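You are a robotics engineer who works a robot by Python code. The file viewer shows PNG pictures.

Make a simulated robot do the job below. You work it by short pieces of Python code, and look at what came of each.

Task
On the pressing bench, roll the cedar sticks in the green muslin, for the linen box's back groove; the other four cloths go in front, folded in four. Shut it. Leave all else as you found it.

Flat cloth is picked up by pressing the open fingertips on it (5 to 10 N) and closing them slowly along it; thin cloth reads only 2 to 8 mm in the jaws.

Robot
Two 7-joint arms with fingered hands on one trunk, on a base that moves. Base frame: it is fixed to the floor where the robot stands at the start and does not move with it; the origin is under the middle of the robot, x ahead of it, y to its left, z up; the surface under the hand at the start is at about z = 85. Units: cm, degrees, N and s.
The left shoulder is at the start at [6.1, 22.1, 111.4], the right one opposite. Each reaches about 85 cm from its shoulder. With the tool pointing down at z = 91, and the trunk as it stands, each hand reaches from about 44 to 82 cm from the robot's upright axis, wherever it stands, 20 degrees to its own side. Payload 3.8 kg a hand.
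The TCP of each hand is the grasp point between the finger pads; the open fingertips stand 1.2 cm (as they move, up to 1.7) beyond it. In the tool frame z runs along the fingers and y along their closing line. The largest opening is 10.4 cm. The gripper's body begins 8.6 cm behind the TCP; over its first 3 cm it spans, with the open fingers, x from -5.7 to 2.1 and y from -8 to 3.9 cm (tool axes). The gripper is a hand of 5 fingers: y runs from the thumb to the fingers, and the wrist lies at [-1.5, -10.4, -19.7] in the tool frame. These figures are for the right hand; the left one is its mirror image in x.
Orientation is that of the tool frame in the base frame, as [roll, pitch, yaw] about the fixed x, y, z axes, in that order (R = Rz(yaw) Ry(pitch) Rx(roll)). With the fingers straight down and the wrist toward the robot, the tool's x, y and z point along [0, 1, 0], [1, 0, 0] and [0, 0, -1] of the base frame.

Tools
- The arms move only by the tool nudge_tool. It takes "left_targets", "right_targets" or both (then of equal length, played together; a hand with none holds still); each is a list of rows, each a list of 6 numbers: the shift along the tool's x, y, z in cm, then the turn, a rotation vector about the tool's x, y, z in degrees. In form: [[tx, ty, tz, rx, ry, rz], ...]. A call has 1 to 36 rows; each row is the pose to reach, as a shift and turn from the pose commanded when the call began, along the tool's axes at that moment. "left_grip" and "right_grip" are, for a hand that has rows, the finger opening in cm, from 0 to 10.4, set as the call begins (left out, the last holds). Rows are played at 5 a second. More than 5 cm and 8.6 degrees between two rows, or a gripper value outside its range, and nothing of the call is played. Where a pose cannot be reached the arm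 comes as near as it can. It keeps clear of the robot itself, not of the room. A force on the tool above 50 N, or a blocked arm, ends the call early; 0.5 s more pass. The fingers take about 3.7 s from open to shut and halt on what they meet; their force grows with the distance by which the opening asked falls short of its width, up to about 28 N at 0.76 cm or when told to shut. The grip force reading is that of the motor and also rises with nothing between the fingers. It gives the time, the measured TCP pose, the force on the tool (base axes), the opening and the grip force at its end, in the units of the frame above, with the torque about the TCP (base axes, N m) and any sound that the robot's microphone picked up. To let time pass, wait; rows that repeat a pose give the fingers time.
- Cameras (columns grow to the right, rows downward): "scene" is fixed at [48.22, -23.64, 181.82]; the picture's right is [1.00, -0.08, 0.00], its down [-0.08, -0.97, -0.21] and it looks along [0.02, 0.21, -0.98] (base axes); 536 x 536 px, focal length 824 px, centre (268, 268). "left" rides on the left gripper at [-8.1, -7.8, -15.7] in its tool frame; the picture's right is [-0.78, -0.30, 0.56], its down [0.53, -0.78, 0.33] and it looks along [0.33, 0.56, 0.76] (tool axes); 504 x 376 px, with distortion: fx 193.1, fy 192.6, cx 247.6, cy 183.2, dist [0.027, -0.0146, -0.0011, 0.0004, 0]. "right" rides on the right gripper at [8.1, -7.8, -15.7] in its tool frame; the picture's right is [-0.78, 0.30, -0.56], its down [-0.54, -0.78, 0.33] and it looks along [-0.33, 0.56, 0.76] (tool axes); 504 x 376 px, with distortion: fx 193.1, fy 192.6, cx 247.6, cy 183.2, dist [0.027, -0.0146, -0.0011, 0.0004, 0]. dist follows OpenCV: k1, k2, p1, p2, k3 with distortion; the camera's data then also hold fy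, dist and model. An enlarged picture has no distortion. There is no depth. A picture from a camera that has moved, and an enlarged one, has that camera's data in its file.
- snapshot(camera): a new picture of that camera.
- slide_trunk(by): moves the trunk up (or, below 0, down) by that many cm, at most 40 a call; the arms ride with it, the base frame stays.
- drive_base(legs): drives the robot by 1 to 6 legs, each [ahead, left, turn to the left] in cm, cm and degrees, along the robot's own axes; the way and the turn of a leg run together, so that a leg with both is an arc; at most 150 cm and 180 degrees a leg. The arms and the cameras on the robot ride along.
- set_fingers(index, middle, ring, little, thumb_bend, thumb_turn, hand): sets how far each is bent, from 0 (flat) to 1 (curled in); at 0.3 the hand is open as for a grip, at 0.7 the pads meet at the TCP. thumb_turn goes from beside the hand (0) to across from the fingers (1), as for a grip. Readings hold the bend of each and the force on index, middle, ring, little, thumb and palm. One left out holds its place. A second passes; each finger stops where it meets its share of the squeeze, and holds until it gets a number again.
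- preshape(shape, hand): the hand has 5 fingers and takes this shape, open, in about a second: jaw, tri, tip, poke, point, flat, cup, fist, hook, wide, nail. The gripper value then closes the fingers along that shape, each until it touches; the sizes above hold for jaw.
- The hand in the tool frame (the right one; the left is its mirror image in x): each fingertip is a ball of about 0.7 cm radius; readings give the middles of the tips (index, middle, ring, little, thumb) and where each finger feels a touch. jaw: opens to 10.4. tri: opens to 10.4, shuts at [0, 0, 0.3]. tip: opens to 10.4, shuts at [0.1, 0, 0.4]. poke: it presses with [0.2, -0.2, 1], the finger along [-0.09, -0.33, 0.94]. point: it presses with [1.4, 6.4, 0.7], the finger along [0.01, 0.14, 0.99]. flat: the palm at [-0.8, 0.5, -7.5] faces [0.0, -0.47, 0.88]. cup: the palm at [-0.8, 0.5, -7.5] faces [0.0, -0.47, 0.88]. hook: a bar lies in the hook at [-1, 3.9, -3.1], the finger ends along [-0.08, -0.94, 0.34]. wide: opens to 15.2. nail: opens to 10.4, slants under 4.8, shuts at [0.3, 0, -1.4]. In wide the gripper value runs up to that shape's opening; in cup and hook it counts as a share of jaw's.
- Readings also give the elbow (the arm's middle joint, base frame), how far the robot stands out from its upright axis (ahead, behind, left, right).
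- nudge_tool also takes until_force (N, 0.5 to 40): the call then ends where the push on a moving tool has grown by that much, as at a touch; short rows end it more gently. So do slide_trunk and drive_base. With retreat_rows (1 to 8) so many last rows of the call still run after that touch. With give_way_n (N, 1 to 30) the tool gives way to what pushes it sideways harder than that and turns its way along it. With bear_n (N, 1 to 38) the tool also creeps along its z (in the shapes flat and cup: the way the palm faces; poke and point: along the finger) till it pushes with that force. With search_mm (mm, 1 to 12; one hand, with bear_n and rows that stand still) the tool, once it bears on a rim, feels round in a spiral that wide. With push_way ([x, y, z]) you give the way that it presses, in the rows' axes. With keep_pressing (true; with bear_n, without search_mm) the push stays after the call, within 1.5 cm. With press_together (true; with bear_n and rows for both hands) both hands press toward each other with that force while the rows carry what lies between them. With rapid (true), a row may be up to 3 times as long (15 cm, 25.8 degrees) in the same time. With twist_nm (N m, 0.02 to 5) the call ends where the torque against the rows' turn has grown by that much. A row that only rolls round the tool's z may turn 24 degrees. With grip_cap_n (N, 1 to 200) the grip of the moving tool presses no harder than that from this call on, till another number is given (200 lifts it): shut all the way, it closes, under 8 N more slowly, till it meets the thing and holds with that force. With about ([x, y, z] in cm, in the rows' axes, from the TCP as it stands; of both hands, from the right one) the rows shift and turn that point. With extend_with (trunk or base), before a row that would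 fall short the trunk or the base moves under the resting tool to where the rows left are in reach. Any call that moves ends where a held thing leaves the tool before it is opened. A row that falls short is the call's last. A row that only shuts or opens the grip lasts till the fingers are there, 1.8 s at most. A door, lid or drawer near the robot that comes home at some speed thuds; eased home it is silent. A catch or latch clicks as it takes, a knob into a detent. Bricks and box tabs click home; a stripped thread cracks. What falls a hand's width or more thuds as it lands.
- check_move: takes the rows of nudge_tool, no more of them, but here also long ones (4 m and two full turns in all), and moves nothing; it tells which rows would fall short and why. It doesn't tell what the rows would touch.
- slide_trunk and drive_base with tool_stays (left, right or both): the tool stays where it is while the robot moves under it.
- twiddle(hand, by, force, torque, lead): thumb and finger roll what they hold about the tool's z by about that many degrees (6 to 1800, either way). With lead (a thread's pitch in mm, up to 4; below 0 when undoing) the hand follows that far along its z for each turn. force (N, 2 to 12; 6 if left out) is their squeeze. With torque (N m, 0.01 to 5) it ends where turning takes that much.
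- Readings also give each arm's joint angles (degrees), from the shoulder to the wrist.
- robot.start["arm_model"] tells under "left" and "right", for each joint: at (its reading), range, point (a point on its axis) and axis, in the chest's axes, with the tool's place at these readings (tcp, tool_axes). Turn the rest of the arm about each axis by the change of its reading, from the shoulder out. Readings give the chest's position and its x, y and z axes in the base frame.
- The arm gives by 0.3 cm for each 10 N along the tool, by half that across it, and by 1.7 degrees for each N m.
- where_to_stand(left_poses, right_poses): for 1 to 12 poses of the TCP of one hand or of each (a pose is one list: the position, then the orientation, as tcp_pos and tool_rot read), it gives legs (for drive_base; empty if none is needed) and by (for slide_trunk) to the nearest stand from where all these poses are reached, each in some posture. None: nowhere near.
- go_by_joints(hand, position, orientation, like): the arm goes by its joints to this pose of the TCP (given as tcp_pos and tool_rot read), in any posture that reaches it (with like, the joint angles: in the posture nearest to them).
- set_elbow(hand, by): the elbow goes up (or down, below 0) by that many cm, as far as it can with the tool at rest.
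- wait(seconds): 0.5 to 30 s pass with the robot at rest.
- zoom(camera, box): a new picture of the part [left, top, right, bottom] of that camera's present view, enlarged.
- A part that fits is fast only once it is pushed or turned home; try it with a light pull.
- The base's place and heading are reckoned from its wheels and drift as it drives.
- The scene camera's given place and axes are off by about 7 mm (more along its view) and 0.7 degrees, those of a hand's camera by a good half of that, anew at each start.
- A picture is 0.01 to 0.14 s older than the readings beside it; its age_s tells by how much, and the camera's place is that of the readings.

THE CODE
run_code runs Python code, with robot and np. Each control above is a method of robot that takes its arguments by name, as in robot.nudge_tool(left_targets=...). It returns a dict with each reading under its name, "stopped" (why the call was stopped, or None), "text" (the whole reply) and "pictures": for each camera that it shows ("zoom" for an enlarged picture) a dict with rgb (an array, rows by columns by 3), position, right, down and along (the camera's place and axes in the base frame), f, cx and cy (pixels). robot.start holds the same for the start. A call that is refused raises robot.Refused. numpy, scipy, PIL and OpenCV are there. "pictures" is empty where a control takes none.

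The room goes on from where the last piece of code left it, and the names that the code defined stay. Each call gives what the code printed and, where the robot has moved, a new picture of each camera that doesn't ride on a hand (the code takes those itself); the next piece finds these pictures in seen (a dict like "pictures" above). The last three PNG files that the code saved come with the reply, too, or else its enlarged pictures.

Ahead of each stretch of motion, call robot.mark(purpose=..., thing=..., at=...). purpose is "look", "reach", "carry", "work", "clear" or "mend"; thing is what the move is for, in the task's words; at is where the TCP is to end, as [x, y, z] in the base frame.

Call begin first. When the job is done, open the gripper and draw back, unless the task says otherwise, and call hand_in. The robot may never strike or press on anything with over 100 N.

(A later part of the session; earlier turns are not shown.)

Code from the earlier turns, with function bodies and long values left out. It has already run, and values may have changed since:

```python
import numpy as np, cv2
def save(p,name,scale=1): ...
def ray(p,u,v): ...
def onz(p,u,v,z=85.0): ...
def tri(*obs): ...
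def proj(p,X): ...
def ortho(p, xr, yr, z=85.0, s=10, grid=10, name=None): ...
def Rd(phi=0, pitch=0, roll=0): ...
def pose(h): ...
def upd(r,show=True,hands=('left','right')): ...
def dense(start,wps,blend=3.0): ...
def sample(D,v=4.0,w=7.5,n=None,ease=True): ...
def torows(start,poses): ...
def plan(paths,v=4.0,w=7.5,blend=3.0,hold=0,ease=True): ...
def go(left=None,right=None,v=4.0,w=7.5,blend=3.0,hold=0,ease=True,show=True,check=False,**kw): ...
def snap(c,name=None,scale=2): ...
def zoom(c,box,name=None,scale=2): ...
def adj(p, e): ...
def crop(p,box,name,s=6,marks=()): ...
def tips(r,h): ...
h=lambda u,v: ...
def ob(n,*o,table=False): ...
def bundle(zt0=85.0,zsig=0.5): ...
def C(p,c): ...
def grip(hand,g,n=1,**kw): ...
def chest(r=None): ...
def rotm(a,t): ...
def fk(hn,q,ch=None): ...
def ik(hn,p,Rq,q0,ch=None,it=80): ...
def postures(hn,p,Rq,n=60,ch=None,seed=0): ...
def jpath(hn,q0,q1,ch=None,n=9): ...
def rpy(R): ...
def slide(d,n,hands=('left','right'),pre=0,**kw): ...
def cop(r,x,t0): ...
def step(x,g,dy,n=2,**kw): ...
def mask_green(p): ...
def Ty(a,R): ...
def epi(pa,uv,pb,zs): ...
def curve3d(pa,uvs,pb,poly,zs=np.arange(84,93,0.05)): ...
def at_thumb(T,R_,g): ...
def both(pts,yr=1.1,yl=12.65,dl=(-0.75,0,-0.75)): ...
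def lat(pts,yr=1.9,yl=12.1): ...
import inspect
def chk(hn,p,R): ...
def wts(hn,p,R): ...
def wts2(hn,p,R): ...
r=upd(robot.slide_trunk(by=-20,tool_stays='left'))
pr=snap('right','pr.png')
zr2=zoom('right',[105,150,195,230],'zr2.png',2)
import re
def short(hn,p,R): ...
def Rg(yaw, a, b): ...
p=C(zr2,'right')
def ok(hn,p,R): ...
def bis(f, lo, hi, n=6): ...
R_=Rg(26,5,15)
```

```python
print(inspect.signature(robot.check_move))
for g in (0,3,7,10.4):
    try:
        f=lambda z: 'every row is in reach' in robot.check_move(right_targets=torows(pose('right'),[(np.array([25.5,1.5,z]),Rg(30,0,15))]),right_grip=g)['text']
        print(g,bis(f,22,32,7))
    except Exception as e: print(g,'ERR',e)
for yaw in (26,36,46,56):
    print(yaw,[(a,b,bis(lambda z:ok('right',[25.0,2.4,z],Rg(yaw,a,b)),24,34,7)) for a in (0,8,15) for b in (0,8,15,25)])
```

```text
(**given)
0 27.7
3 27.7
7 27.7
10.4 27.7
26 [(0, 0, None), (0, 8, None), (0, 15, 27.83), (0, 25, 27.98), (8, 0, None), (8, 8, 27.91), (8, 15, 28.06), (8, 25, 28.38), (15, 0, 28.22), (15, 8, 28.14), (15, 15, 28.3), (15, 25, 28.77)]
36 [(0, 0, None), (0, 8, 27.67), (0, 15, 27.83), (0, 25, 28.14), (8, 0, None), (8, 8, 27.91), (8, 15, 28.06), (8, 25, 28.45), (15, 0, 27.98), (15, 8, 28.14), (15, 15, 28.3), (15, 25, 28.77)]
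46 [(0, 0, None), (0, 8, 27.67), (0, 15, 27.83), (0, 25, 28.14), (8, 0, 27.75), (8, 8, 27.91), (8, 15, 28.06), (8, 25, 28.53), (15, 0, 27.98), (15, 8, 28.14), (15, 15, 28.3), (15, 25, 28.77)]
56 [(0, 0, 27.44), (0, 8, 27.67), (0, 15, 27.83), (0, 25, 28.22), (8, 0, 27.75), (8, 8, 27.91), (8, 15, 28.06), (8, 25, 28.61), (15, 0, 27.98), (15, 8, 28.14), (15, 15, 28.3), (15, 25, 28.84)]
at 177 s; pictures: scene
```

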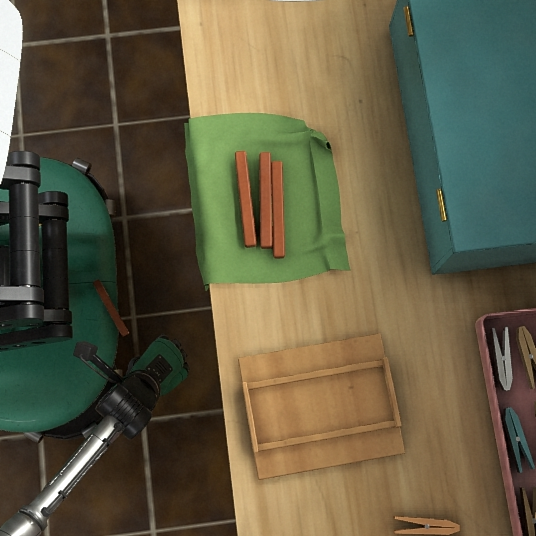

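```python
robot.mark(purpose='mend',thing='fallen cedar stick',at=[24.8,2.9,26.2])
r=upd(robot.preshape(shape='wide',hand='right'))
print(r['right_fingertips'],r['right_bend'])
for P in ((25.0,2.4),(24.6,3.3)):
  for yaw in (26,32,38,46):
    print(P,yaw,[(a,b,bis(lambda z:ok('right',[P[0],P[1],z],Rg(yaw,a,b)),24,30,7)) for a in (0,3) for b in (0,5,8,12,16)])
```

```text
t 178.3 stopped: None
  left [ 52.01  25.98 104.04] [-179.9   -0.1   45. ] F [ 0.7 -0.3  0.1] gap 2.97 gf 0.1 ff [0.0, 0.1, 0.1, 0.1, 0.1, 0.0]
  right [31.06 -6.02 42.03] [-169.4  -14.9  127.4] F [0.3 0.  0.1] gap 14.67 gf 0.1 ff [0.1, 0.1, 0.1, 0.0, 0.0, 0.1]
[[0.57, 8.08, -1.26], [-1.13, 8.06, -1.15], [-2.78, 7.97, -1.36], [-4.73, 7.48, -3.32], [-0.16, -8.22, -1.23]] [0.15, 0.18, 0.16, 0.05, 0.0, 1.0]
(25.0, 2.4) 26 [(0, 0, None), (0, 5, None), (0, 8, None), (0, 12, None), (0, 16, 25.88), (3, 0, None), (3, 5, None), (3, 8, None), (3, 12, None), (3, 16, 25.5)]
(25.0, 2.4) 32 [(0, 0, None), (0, 5, None), (0, 8, None), (0, 12, 25.73), (0, 16, 25.92), (3, 0, None), (3, 5, None), (3, 8, None), (3, 12, 25.5), (3, 16, 25.5)]
(25.0, 2.4) 38 [(0, 0, None), (0, 5, None), (0, 8, 25.73), (0, 12, 25.88), (0, 16, 25.92), (3, 0, None), (3, 5, None), (3, 8, 25.45), (3, 12, 25.45), (3, 16, 25.5)]
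(25.0, 2.4) 46 [(0, 0, None), (0, 5, 25.83), (0, 8, 25.88), (0, 12, 25.92), (0, 16, 25.92), (3, 0, None), (3, 5, 25.45), (3, 8, 25.45), (3, 12, 25.45), (3, 16, 25.55)]
(24.6, 3.3) 26 [(0, 0, None), (0, 5, None), (0, 8, None), (0, 12, None), (0, 16, None), (3, 0, None), (3, 5, None), (3, 8, None), (3, 12, None), (3, 16, 25.41)]
(24.6, 3.3) 32 [(0, 0, None), (0, 5, None), (0, 8, None), (0, 12, None), (0, 16, 25.92), (3, 0, None), (3, 5, None), (3, 8, None), (3, 12, 25.36), (3, 16, 25.41)]
(24.6, 3.3) 38 [(0, 0, None), (0, 5, None), (0, 8, None), (0, 12, 25.88), (0, 16, 25.92), (3, 0, None), (3, 5, None), (3, 8, 25.36), (3, 12, 25.41), (3, 16, 25.41)]
(24.6, 3.3) 46 [(0, 0, None), (0, 5, 25.88), (0, 8, 25.88), (0, 12, 25.88), (0, 16, 25.97), (3, 0, None), (3, 5, 25.78), (3, 8, 25.64), (3, 12, 25.59), (3, 16, 25.5)]
at 178 s; pictures: scene
```

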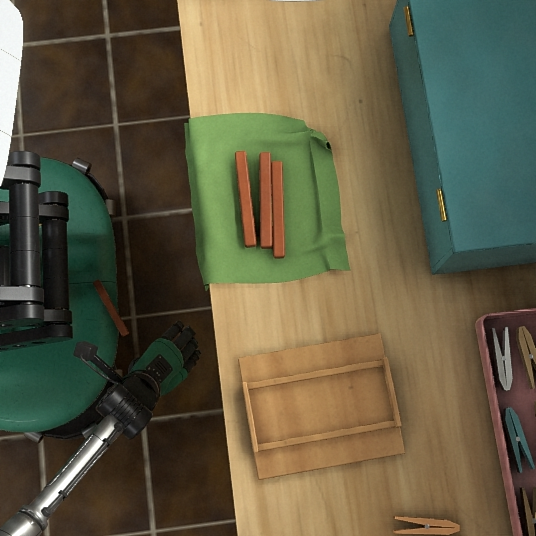

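```python
wr=[([26.5,0.5,32],Rg(37,3,12)),([24.95,2.5,26.5],Rg(37,1,11))]
go(right=wr,check=True)
r=go(right=wr,v=2.5)
pr=snap('right','pr.png')
zr3=zoom('right',[150,120,310,280],'zr3.png',2)
```

```text
6 rows: every row is in reach
right fingertips at the last pose, as now bent (base frame): [[31.3, 7.7, 27.7], [32.3, 6.4, 27.2], [33.2, 4.9, 27.2], [34.1, 2.8, 28.7], [18.7, -2.6, 27.7]]
t 180.6 stopped: None
  right [25.03  2.61 26.45] [-179.2  -11.   126.8] F [0.  0.2 0.2] gap 15.2 gf 0.1 ff [0.1, 0.1, 0.0, 0.0, 0.0, 0.0]
  >> right joints allow a turn about the tool's z of: [0.0, -30.0]
at 181 s; pictures: scene, pr.png, zr3.png
```

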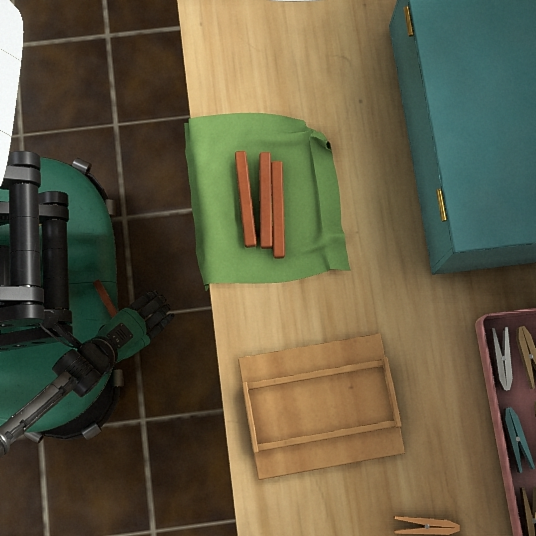

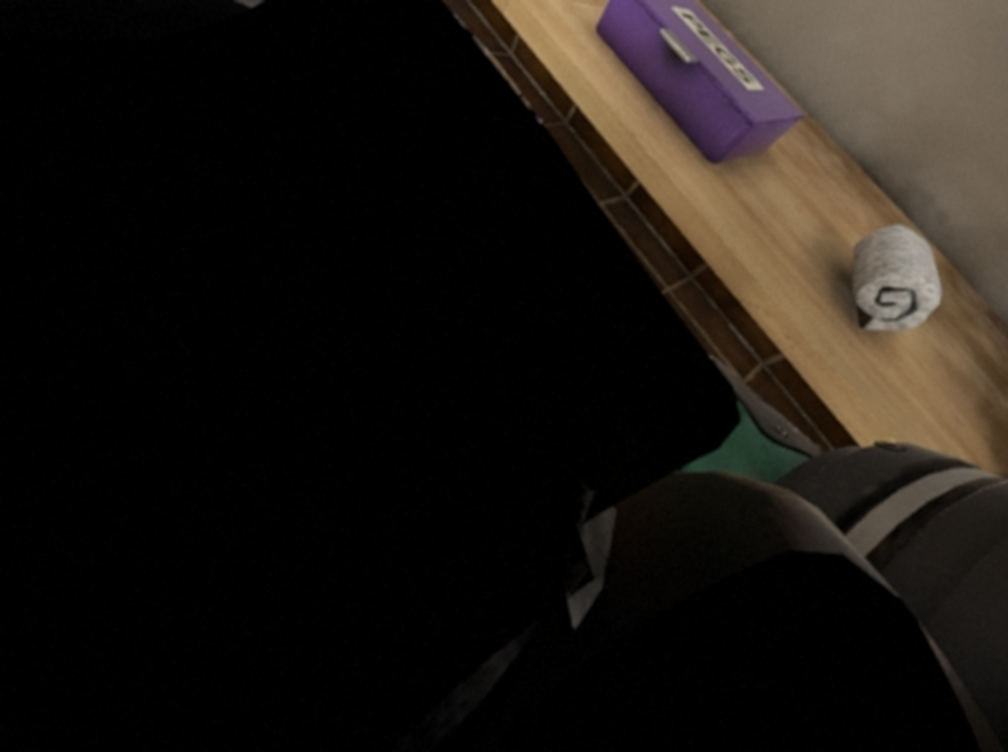

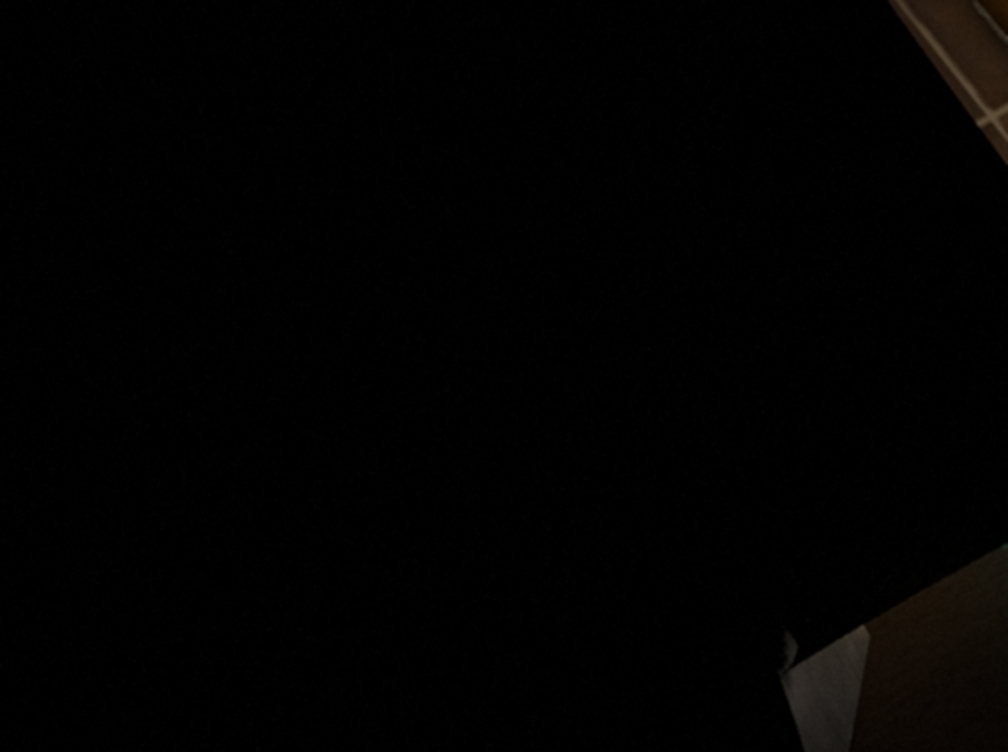

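```python
r=grip('right',4.0,1,grip_cap_n=9)
print(r['right_fingertips'])
zs=zoom('scene',[80,260,180,360],'zs.png',2)
```

```text
t 185.7 stopped: None
  right [25.27  2.64 27.01] [-179.3  -11.   126.7] F [ 1.1 -0.8 15.4] gap 5.88 gf 0.1 ff [0.0, 0.0, 0.1, 0.0, 0.0, 0.0]
  >> right joints allow a turn about the tool's z of: [50.0, -290.0]
[[0.62, 3.56, 0.41], [-1.11, 3.87, 0.42], [-2.86, 2.84, 0.01], [-4.29, 3.09, -1.18], [-0.01, -3.95, 0.24]]
at 186 s; pictures: scene, zs.png
```

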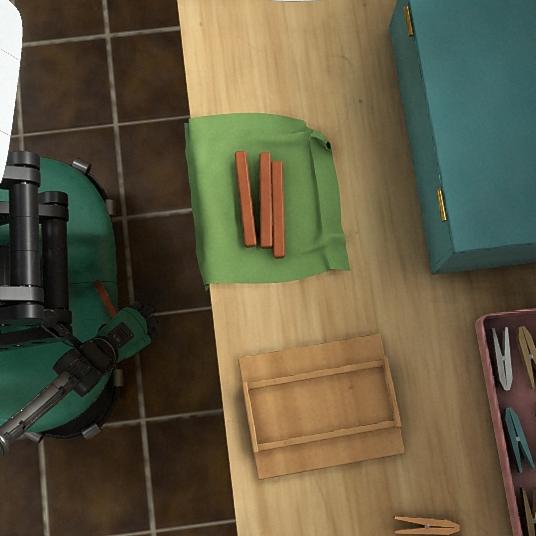

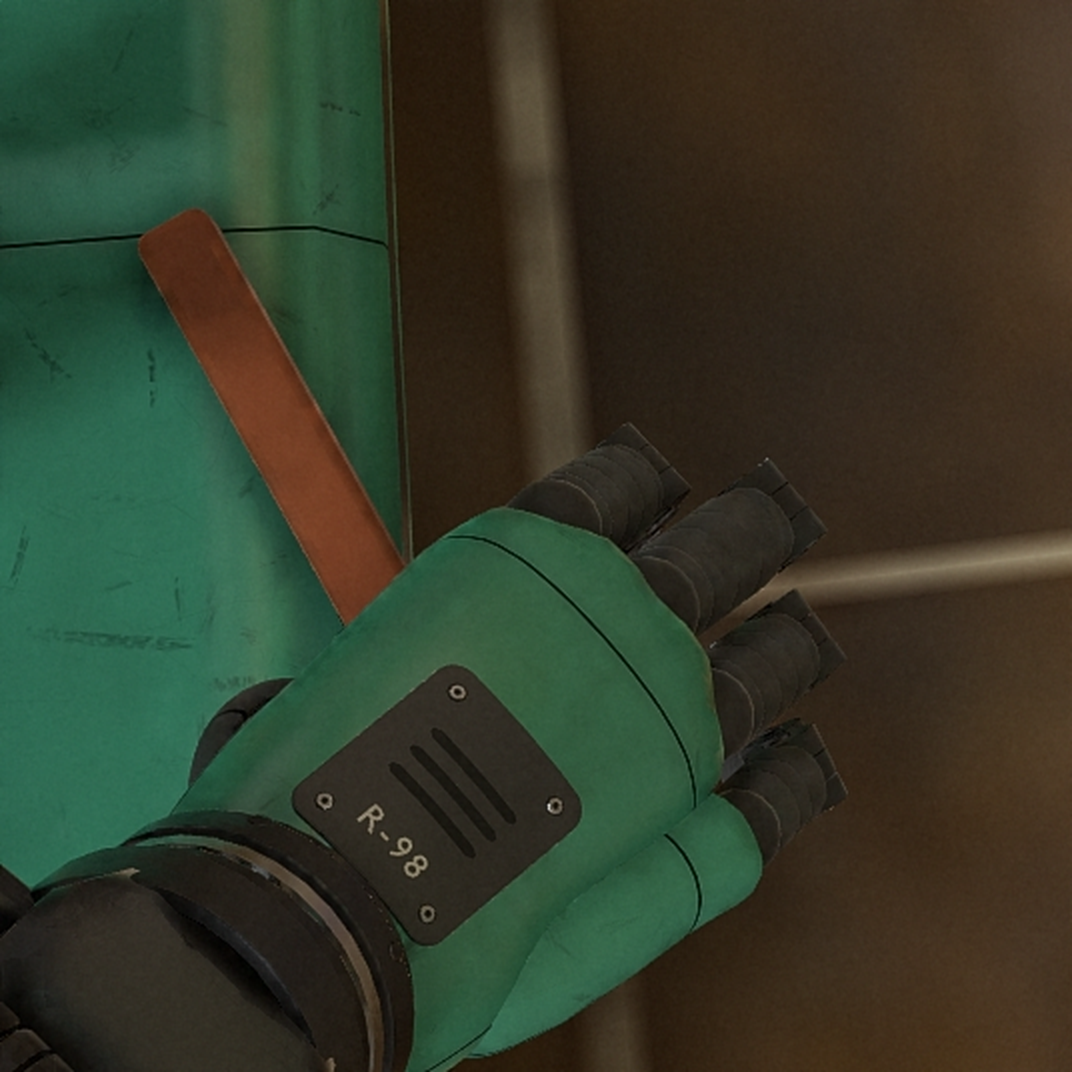

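```python
print(r['right_wrist_torque'],cop(r,'right',np.zeros(3)),r.get('right_touch'))
r=slide([0,0,0.7],1,hands=('right',))
print(r['right_fingertips'],tips(r,'right'))
```

```text
[-0.08, 0.04, -0.02] [-0.39 -0.54  1.15] [[0.22, 3.83, 1.07], [-0.81, 3.7, 1.11], None, None, [-0.51, -4.19, 1.08]]
t 188.9 stopped: None
  right [25.03  2.44 27.13] [-179.1  -10.9  126.7] F [ 2.2  0.1 -0.3] gap 4.82 gf 2.8 ff [0.0, 0.0, 0.0, 0.0, 0.0, 0.0]
  >> right joints allow a turn about the tool's z of: [0.0, 0.0]
   torque right [-0.01, 0.03, 0.0] [None, [-0.81, 3.99, 1.23], None, None, None]
[[0.6, 2.87, 0.42], [-1.19, 4.06, 0.39], [-2.75, 3.01, -0.02], [-4.13, 3.06, -1.14], [0.08, -2.6, 0.35]] [[26.92  4.69 26.79]
 [28.93  3.99 26.46]
 [29.05  2.08 26.58]
 [30.04  0.86 27.42]
 [22.86  0.99 26.84]]
at 189 s; pictures: scene
```

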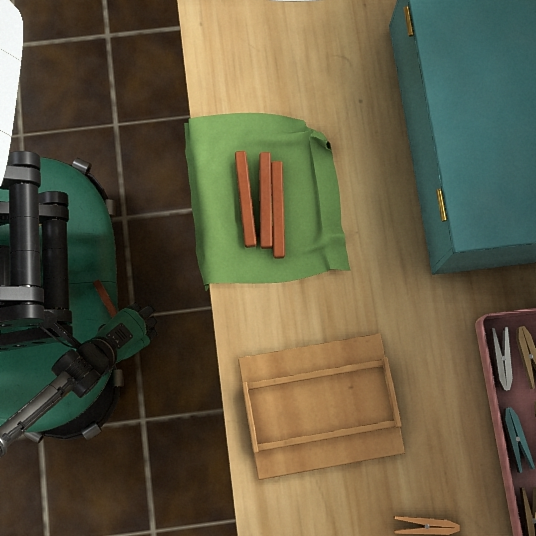

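```python
print(r['right_bend'])
r=upd(robot.set_fingers(hand='right',index=0.74,middle=0.46,thumb_bend=0.74),True,('right',))
print(r['right_bend'],r['right_fingertips'],r.get('right_touch'))
zs=zoom('scene',[80,260,180,360],'zs.png',2)
```

```text
[0.53, 0.44, 0.53, 0.54, 0.55, 1.0]
t 190.6 stopped: None
  right [25.02  2.45 27.15] [-179.1  -11.   126.6] F [ 2.1 -1.6  1.3] gap 1.01 gf 5.6 ff [5.4, 0.0, 0.0, 0.1, 6.3, 0.0]
[0.6, 0.44, 0.54, 0.54, 0.74, 1.0] [[0.69, 1.9, 0.4], [-1.19, 4.06, 0.39], [-2.75, 3.01, -0.02], [-4.13, 3.06, -1.14], [0.01, -0.51, 0.24]] [[0.77, 1.46, 0.39], [-0.81, 4.13, 1.2], None, None, [0.03, 0.21, 0.22]]
at 191 s; pictures: scene, zs.png
```

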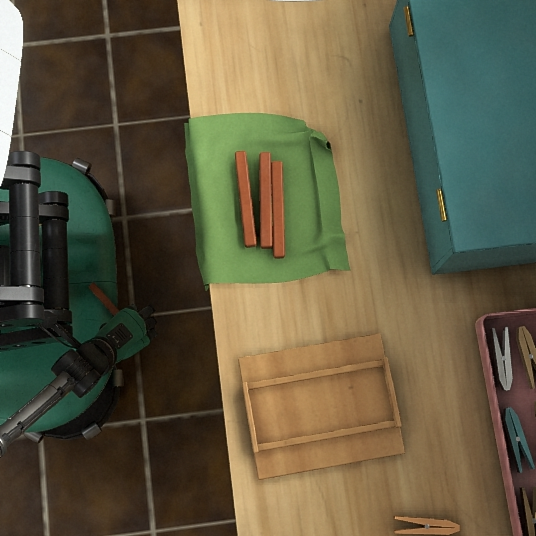

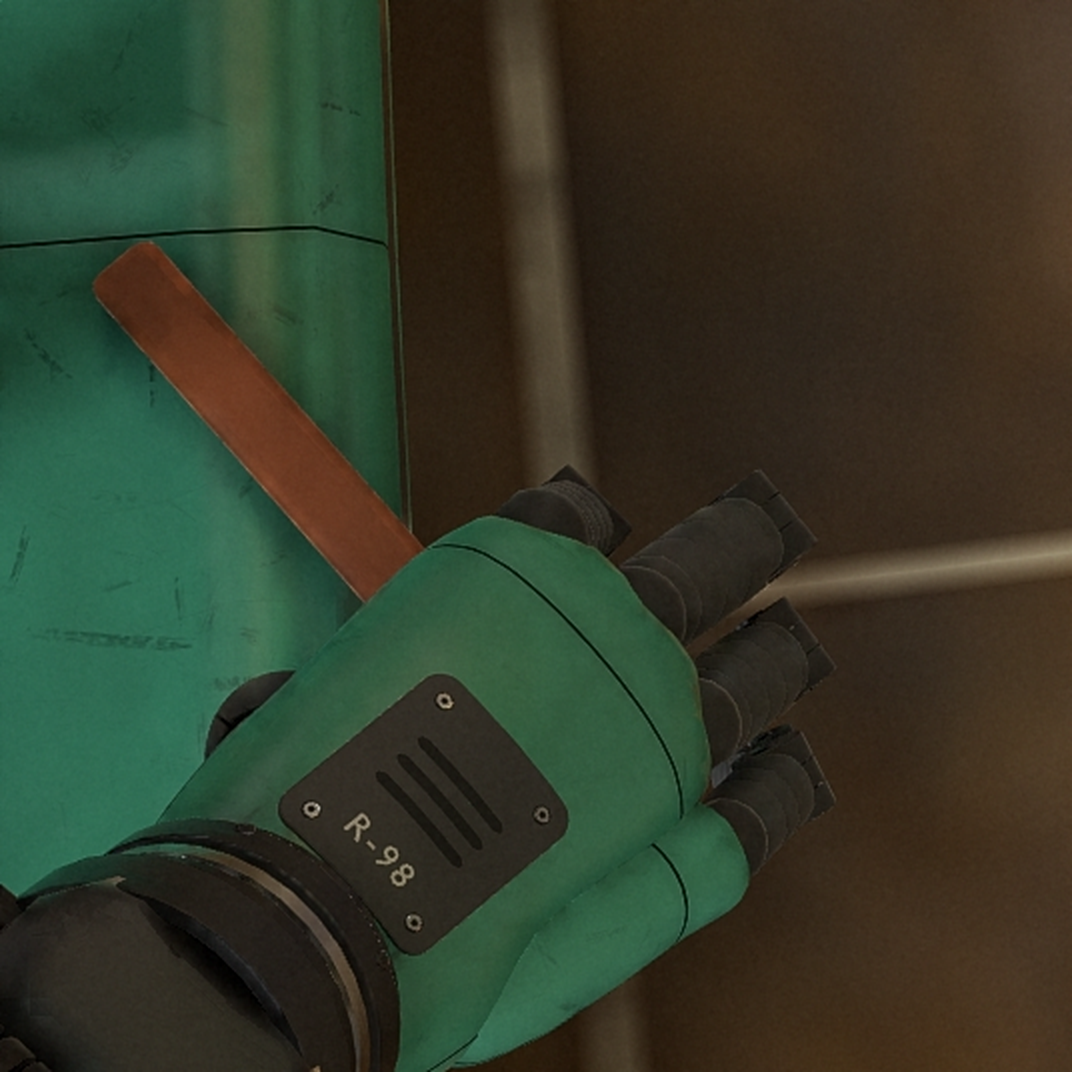

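```python
r=slide([0.2,-0.2,0.9],2,hands=('right',))
r=upd(robot.set_fingers(hand='right',middle=0.70),True,('right',))
print(r['right_bend'],r['right_fingertips'],r.get('right_touch'))
zs=zoom('scene',[80,260,180,360],'zs.png',2)
```

```text
t 191.4 stopped: None
  right [25.22  2.34 28.03] [-179.1  -11.   126.8] F [0.2 0.  0.1] gap 0.95 gf 5.5 ff [5.6, 0.1, 0.0, 0.0, 5.5, 0.1]
  >> right joints allow a turn about the tool's z of: [0.0, -210.0]
   torque right [-0.02, 0.01, 0.01] [[0.64, 1.63, 0.37], None, None, None, [0.01, 0.35, 0.23]]
t 192.5 stopped: None
  right [25.24  2.33 28.03] [-179.1  -11.   126.8] F [0.1 0.1 0.2] gap 1.01 gf 3.7 ff [4.4, 0.0, 0.1, 0.0, 4.4, 0.0]
[0.61, 0.5, 0.54, 0.54, 0.74, 1.0] [[0.7, 1.83, 0.38], [-1.29, 3.11, 0.62], [-2.75, 3.01, -0.02], [-4.13, 3.06, -1.14], [0.1, -0.6, 0.35]] [[0.65, 1.34, 0.44], None, None, None, [0.04, -0.01, 0.31]]
at 192 s; pictures: scene, zs.png
```

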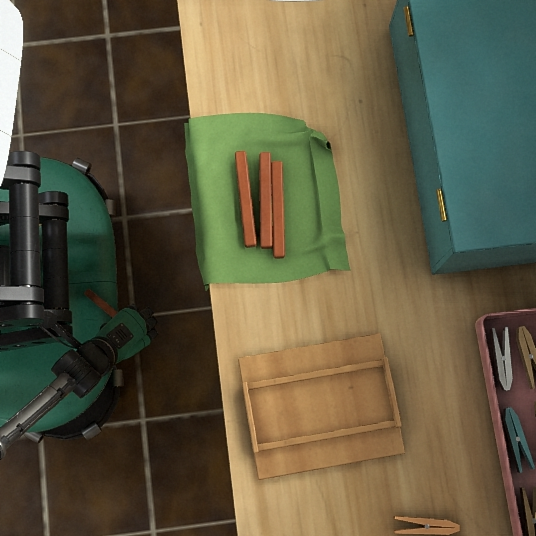

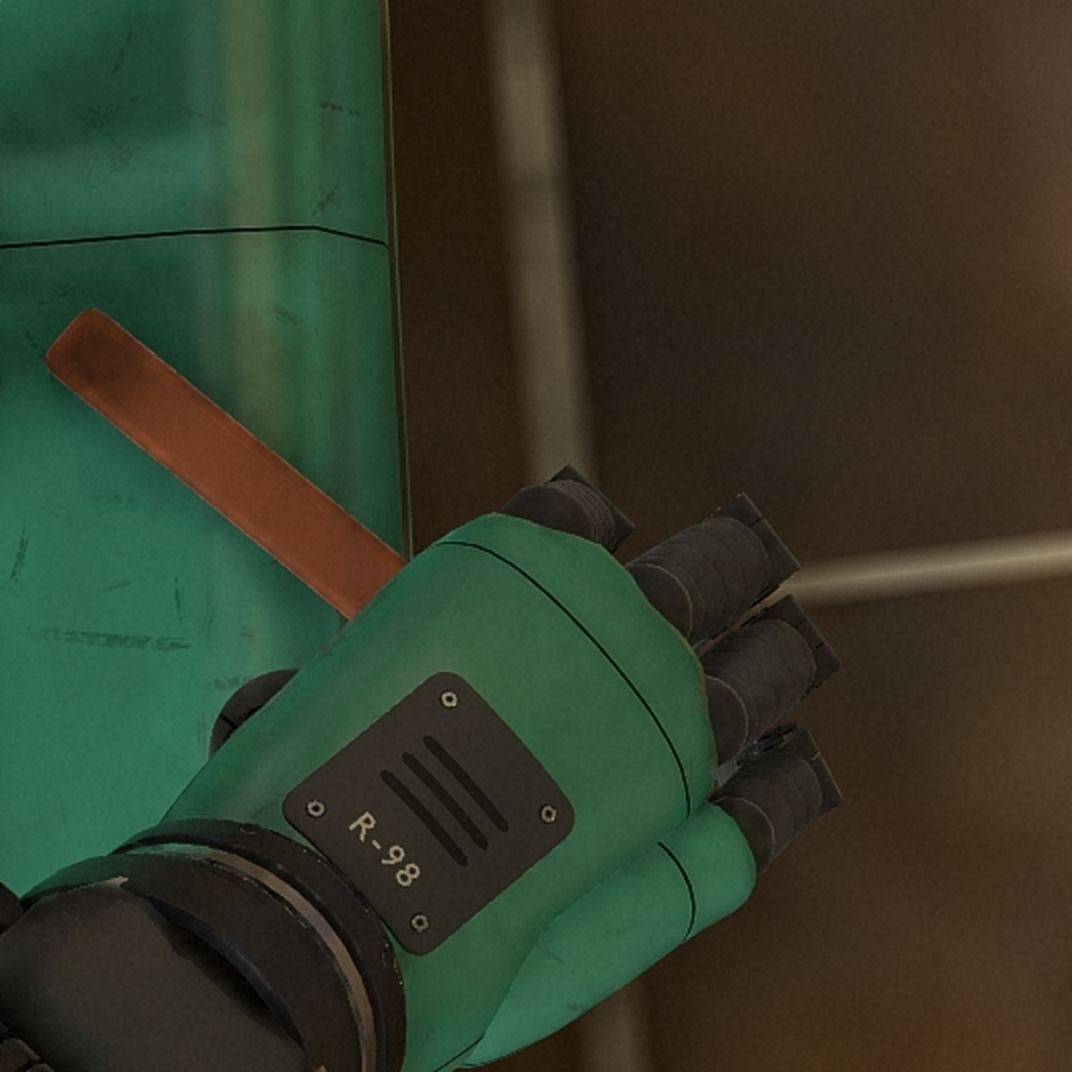

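```python
r=grip('right',0,1,grip_cap_n=10)
print(r['right_shape'],r['right_bend'],r['right_fingertips'],r.get('right_touch'))
zs=zoom('scene',[80,260,180,360],'zs.png',2)
```

```text
t 194.0 stopped: None
  right [25.23  2.34 28.03] [-179.1  -11.   126.8] F [0.1 0.  0.2] gap 1.01 gf 10.0 ff [5.7, 3.2, 0.1, 0.0, 9.0, 0.0]
  >> right joints allow a turn about the tool's z of: [0.0, -220.0]
wide [0.61, 0.61, 0.66, 0.66, 0.72, 1.0] [[0.64, 1.77, 0.36], [-1.09, 1.89, 0.4], [-2.81, 1.33, 0.01], [-4.28, 1.38, -1.18], [-0.13, -0.67, 0.33]] [[0.64, 1.28, 0.41], [-1.07, 1.36, 0.4], None, None, [-0.14, 0.07, 0.26]]
at 194 s; pictures: scene, zs.png
```

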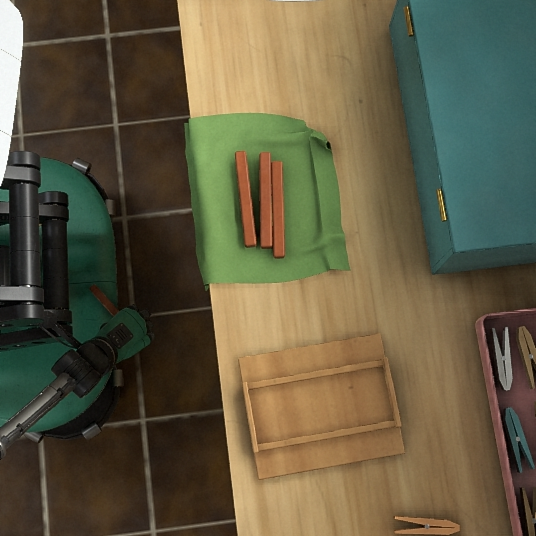

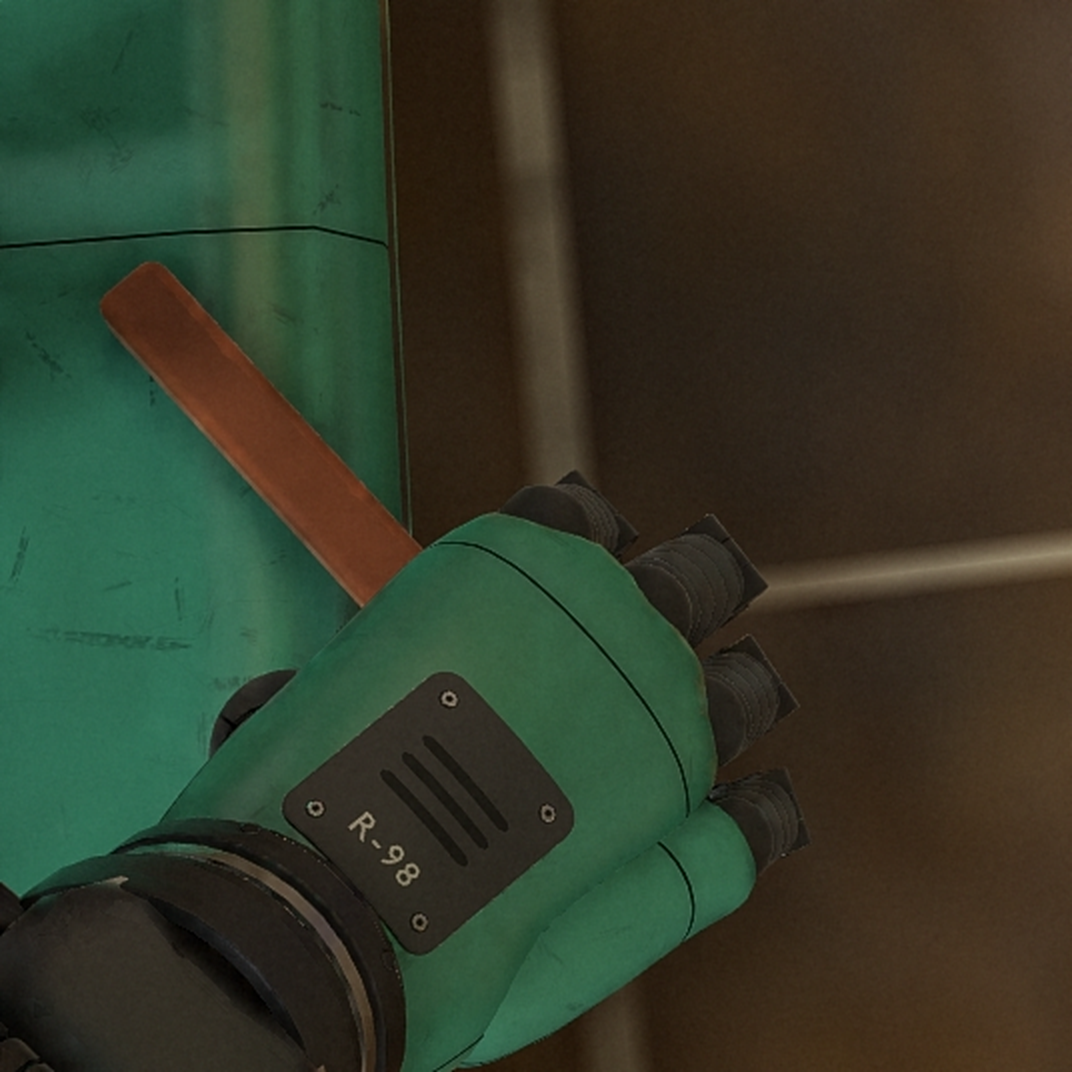

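```python
robot.mark(purpose='mend',thing='fallen cedar stick',at=[31.5,-5,64])
wr=[([28.5,-1.5,31],Rg(37,3,12)),([31.5,-5,44],Rg(40,8,12))]
c=go(right=wr,check=True)
r=go(right=wr,v=2.5)
pr=snap('right','pr.png')
if not r['stopped'] and r['right_finger_gap']>0.7:
    r=upd(robot.slide_trunk(by=20,tool_stays='left'))
    pr=snap('right','pr.png')
    print(r['right_joint angles'],r['right_elbow'],r['chest position'],r['trunk travel left (down, up)'],r.get('right_touch'))
```

```text
7 rows: every row is in reach
right fingertips at the last pose, as now bent (base frame): [[32.3, -3.4, 43.5], [33.4, -4.6, 43.2], [34.1, -6.3, 43.3], [35.4, -7.5, 44.2], [31.0, -5.5, 43.8]]
t 196.2 stopped: None
  right [31.41 -5.   44.06] [-171.8  -11.8  128.2] F [ 0.1  0.  -0.1] gap 0.98 gf 10.0 ff [5.6, 2.9, 0.0, 0.0, 8.3, 0.0]
  >> right joints allow a turn about the tool's z of: [90.0, -200.0]
t 199.8 stopped: None
  left [ 52.06  25.99 103.86] [-180.     0.2   44.9] F [ 0.4 -0.2  0. ] gap 2.97 gf 0.0 ff [0.0, 0.0, 0.0, 0.0, 0.0, 0.0]
  right [31.4  -4.96 63.93] [-172.2  -11.6  128.3] F [0.1 0.1 0.1] gap 1.01 gf 9.7 ff [6.3, 2.6, 0.0, 0.1, 8.9, 0.1]
[8.7, 54.1, -49.3, 103.9, 51.6, -35.3, 0.0] [6.8, -32.71, 100.12] [-0.13, 11.73, 119.3] [-26.5, 19.1] [[0.62, 1.29, 0.32], [-1.07, 1.32, 0.37], None, None, [-0.03, -0.16, 0.32]]
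at 200 s; pictures: scene, pr.png
```

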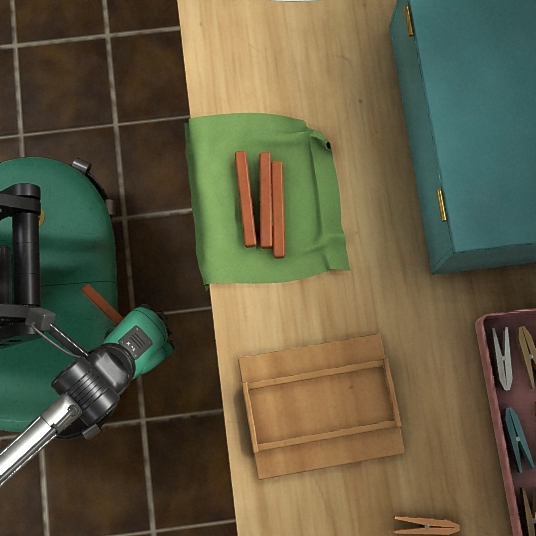

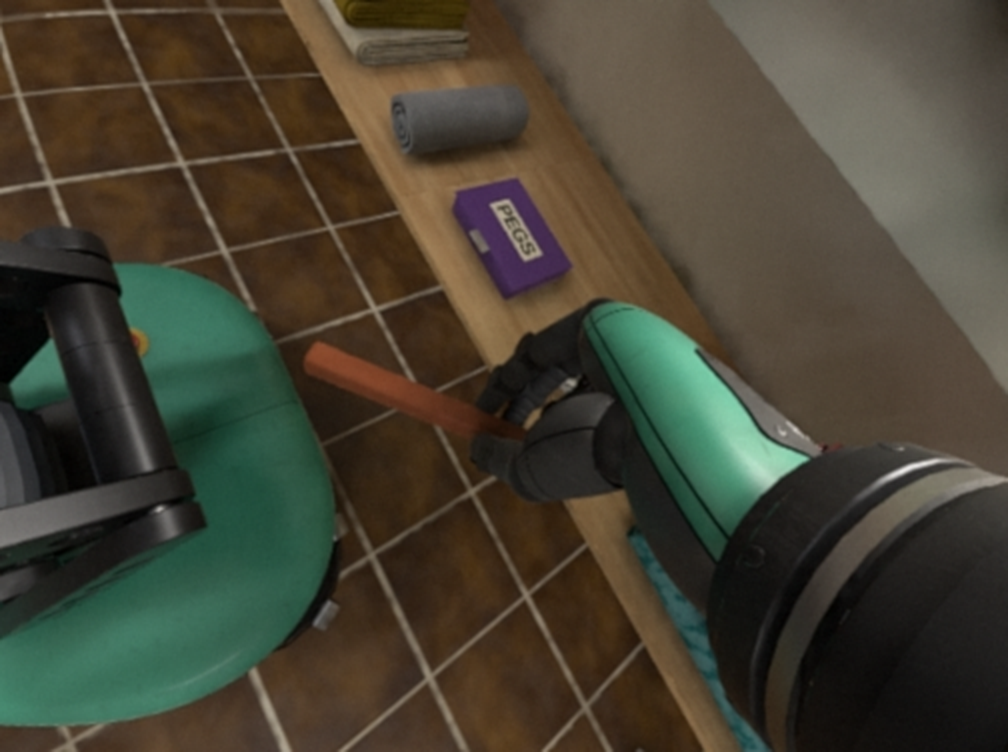

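```python
zm=zoom('scene',[180,105,365,290],'zm.png',2)
zd=zoom('right',[140,150,280,250],'zd.png',2)
zs=zoom('scene',[70,270,170,370],'zs.png',2)
```

```text
at 200 s; pictures: zm.png, zd.png, zs.png
```

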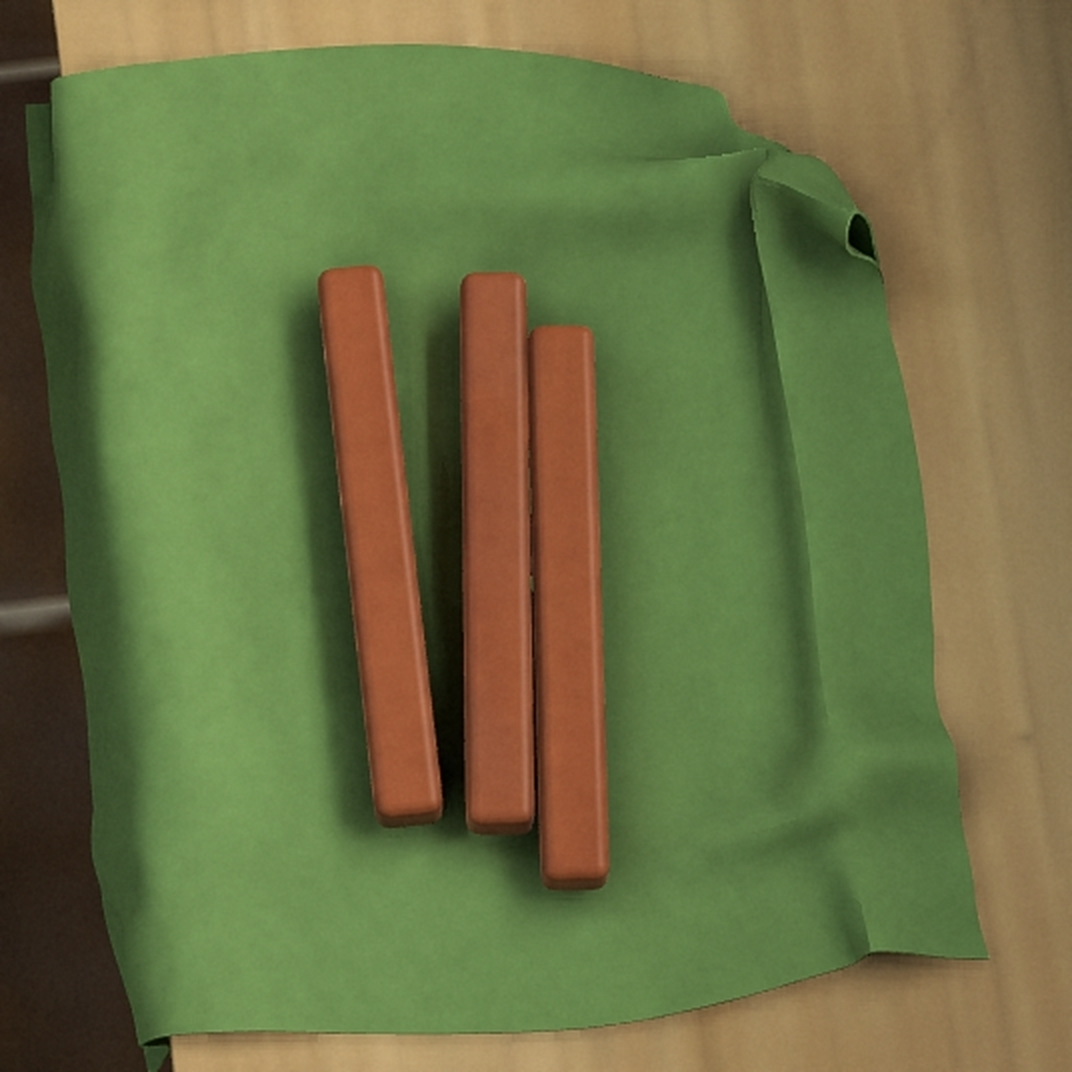

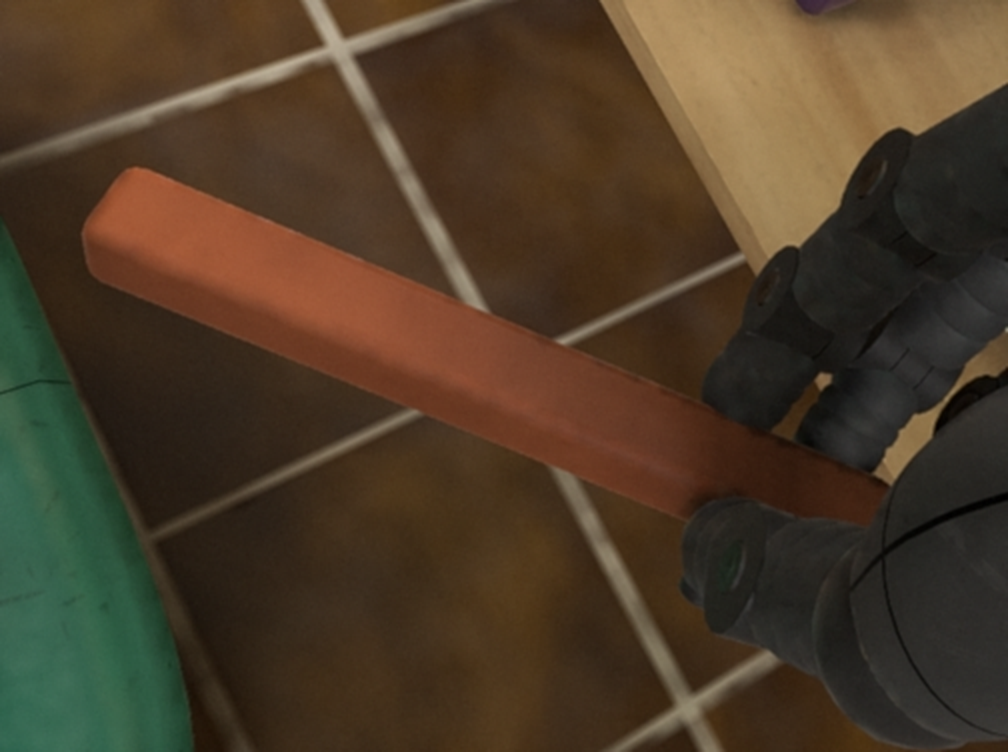

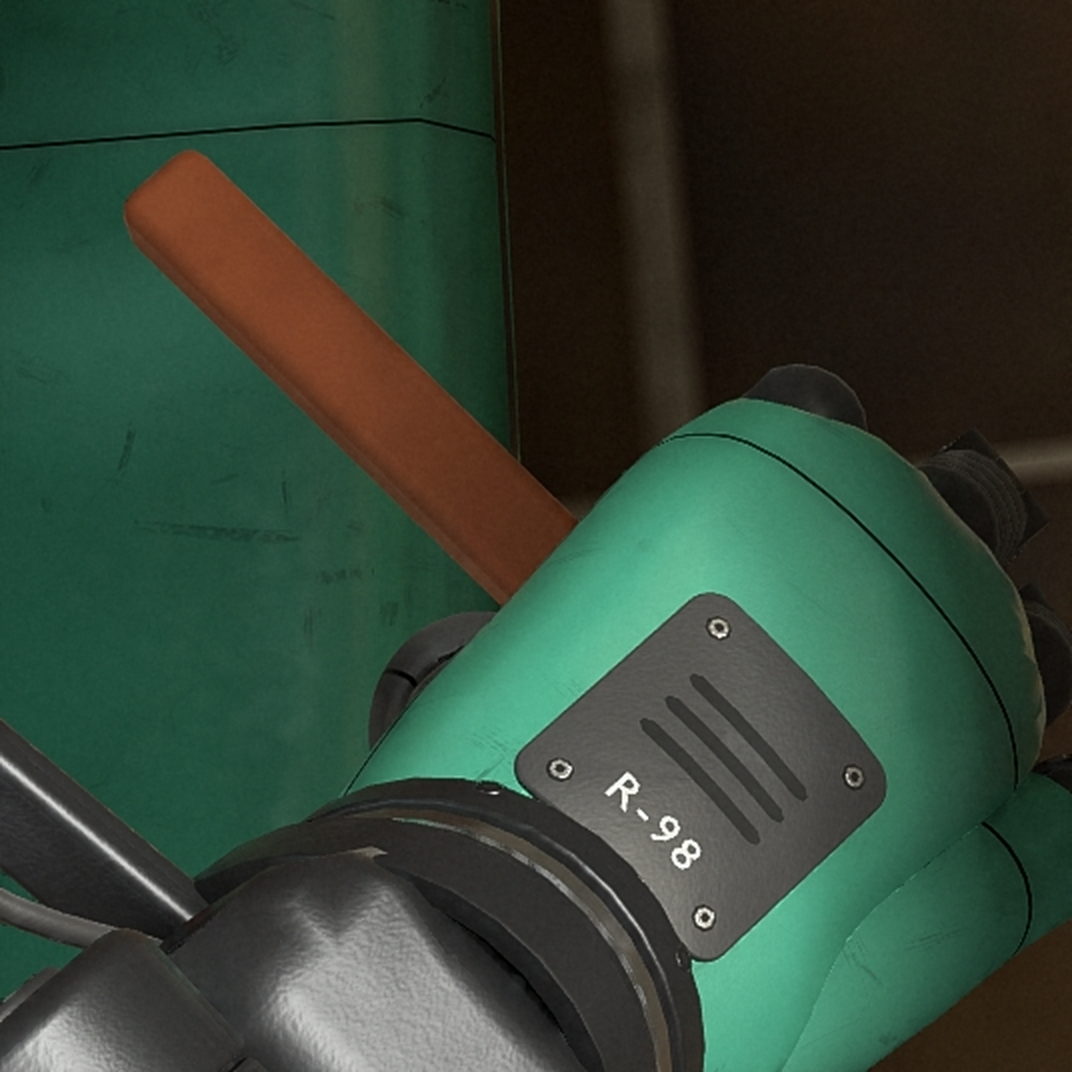

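```python
P,Q=pose('right')
def ontool(p,u,v,axis,val,P=None,Q=None,hn='right'):
    if P is None: P,Q=pose(hn)
    o,d=ray(p,u,v); o=Q.inv().apply(o-P); d=Q.inv().apply(d)
    return (o+d*(val-o[axis])/d[axis]).round(2)
p=C(zd,'right')
print('near top edge',[ontool(p,u/2,v/2,1,0.05) for u,v in ((88,232),(400,362),(690,480))])
print('near bottom edge',[ontool(p,u/2,v/2,1,0.05) for u,v in ((95,277),(400,405),(680,517))])
print('far top edge',[ontool(p,u/2,v/2,1,1.25) for u,v in ((138,167),(450,297),(700,401))])
X,e=tri((p,56,100),(C(zs,'scene'),79,90)); print(X,e,Q.inv().apply(X-P))
pm=C(zm,'scene')
for n_,a,b in (('B',(350,268),(410,812)),('A',(493,274),(500,820)),('C',(561,327),(574,876))):
    print(n_,onz(pm,a[0]/2,a[1]/2,86.55).round(2),onz(pm,b[0]/2,b[1]/2,86.55).round(2))
for u,v in ((55,80),(400,45),(720,90),(760,150),(820,160),(880,270),(920,470),(945,720),(988,958),(870,950),(600,1028),(170,1035),(755,200),(790,450),(825,720)):
    print((u,v),onz(pm,u/2,v/2,85.4).round(1))
```

```text
near top edge [array([9.19, 0.05, 3.14]), array([4.96, 0.05, 1.65]), array([0.98, 0.05, 0.16])]
near bottom edge [array([8.84, 0.05, 4.45]), array([4.44, 0.05, 2.96]), array([0.38, 0.05, 1.39])]
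far top edge [array([9.17, 1.25, 3.17]), array([4.79, 1.25, 1.6 ]), array([1.21, 1.25, 0.31])]
[25.42  2.06 64.52] [0.07, 0.07] [ 9.15 -0.17  1.31]
B [49.01 12.7  86.55] [49.39  0.84 86.55]
A [52.   12.34 86.55] [51.21  0.53 86.55]
C [53.33 11.06 86.55] [52.62 -0.76 86.55]
(55, 80) [43.  17.9 85.4]
(400, 45) [50.5 18.1 85.4]
(720, 90) [57.2 16.6 85.4]
(760, 150) [58.  15.2 85.4]
(820, 160) [59.2 14.8 85.4]
(880, 270) [60.3 12.3 85.4]
(920, 470) [60.7  7.7 85.4]
(945, 720) [60.7  2.3 85.4]
(988, 958) [61.  -2.9 85.4]
(870, 950) [58.6 -2.5 85.4]
(600, 1028) [52.9 -3.7 85.4]
(170, 1035) [44.1 -3.2 85.4]
(755, 200) [57.8 14.  85.4]
(790, 450) [58.   8.4 85.4]
(825, 720) [58.2  2.5 85.4]
at 200 s; pictures: none, as the robot has not moved
```

```python
robot.mark(purpose='carry',thing='cedar stick',at=[47.2,3.0,86.6])
wr=[([33,-5,80],Rd(42,-10,12)),([35,-4,91],Rd(35,-14,12)),([43,0,93],Rd(15,-5,14)),([47.3,3.0,89.5],Rd(2,0,14))]
wl=[([50,26,99],Rd(-30)),([48,25,93],Rd(-15))]
c=go(left=wl,right=wr,check=True)
if 'every row is in reach' in c['text']:
    r=go(left=wl,right=wr,v=3)
    pr=snap('right','pr.png'); pl=snap('left','pl.png'); zm=zoom('scene',[180,105,365,290],'zm.png',2)
```

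```text
13 rows: every row is in reach
left fingertips at the last pose, as now bent (base frame): [[50.0, 23.9, 92.8], [50.4, 25.5, 92.9], [50.9, 27.1, 93.2], [51.4, 28.6, 94.4], [45.9, 25.6, 92.8]]
right fingertips at the last pose, as now bent (base frame): [[49.2, 3.7, 89.3], [49.3, 2.1, 88.9], [48.8, 0.3, 88.9], [49.0, -1.5, 89.7], [46.8, 3.0, 89.3]]
t 203.4 stopped: None
  left [48.05 25.03 93.1 ] [179.9  -0.4  75.1] F [ 0.5 -0.1  0.4] gap 2.97 gf 0.1 ff [0.1, 0.0, 0.0, 0.1, 0.0, 0.0]
  right [47.39  3.   89.54] [-179.7  -14.2   91.9] F [-0.1  0.3  0. ] gap 0.98 gf 10.2 ff [5.5, 2.7, 0.0, 0.1, 8.1, 0.0]
  >> left joints allow a turn about the tool's z of: [210.0, -120.0]
  >> right joints allow a turn about the tool's z of: [110.0, -220.0]
at 203 s; pictures: scene, pr.png, pl.png, zm.png
```

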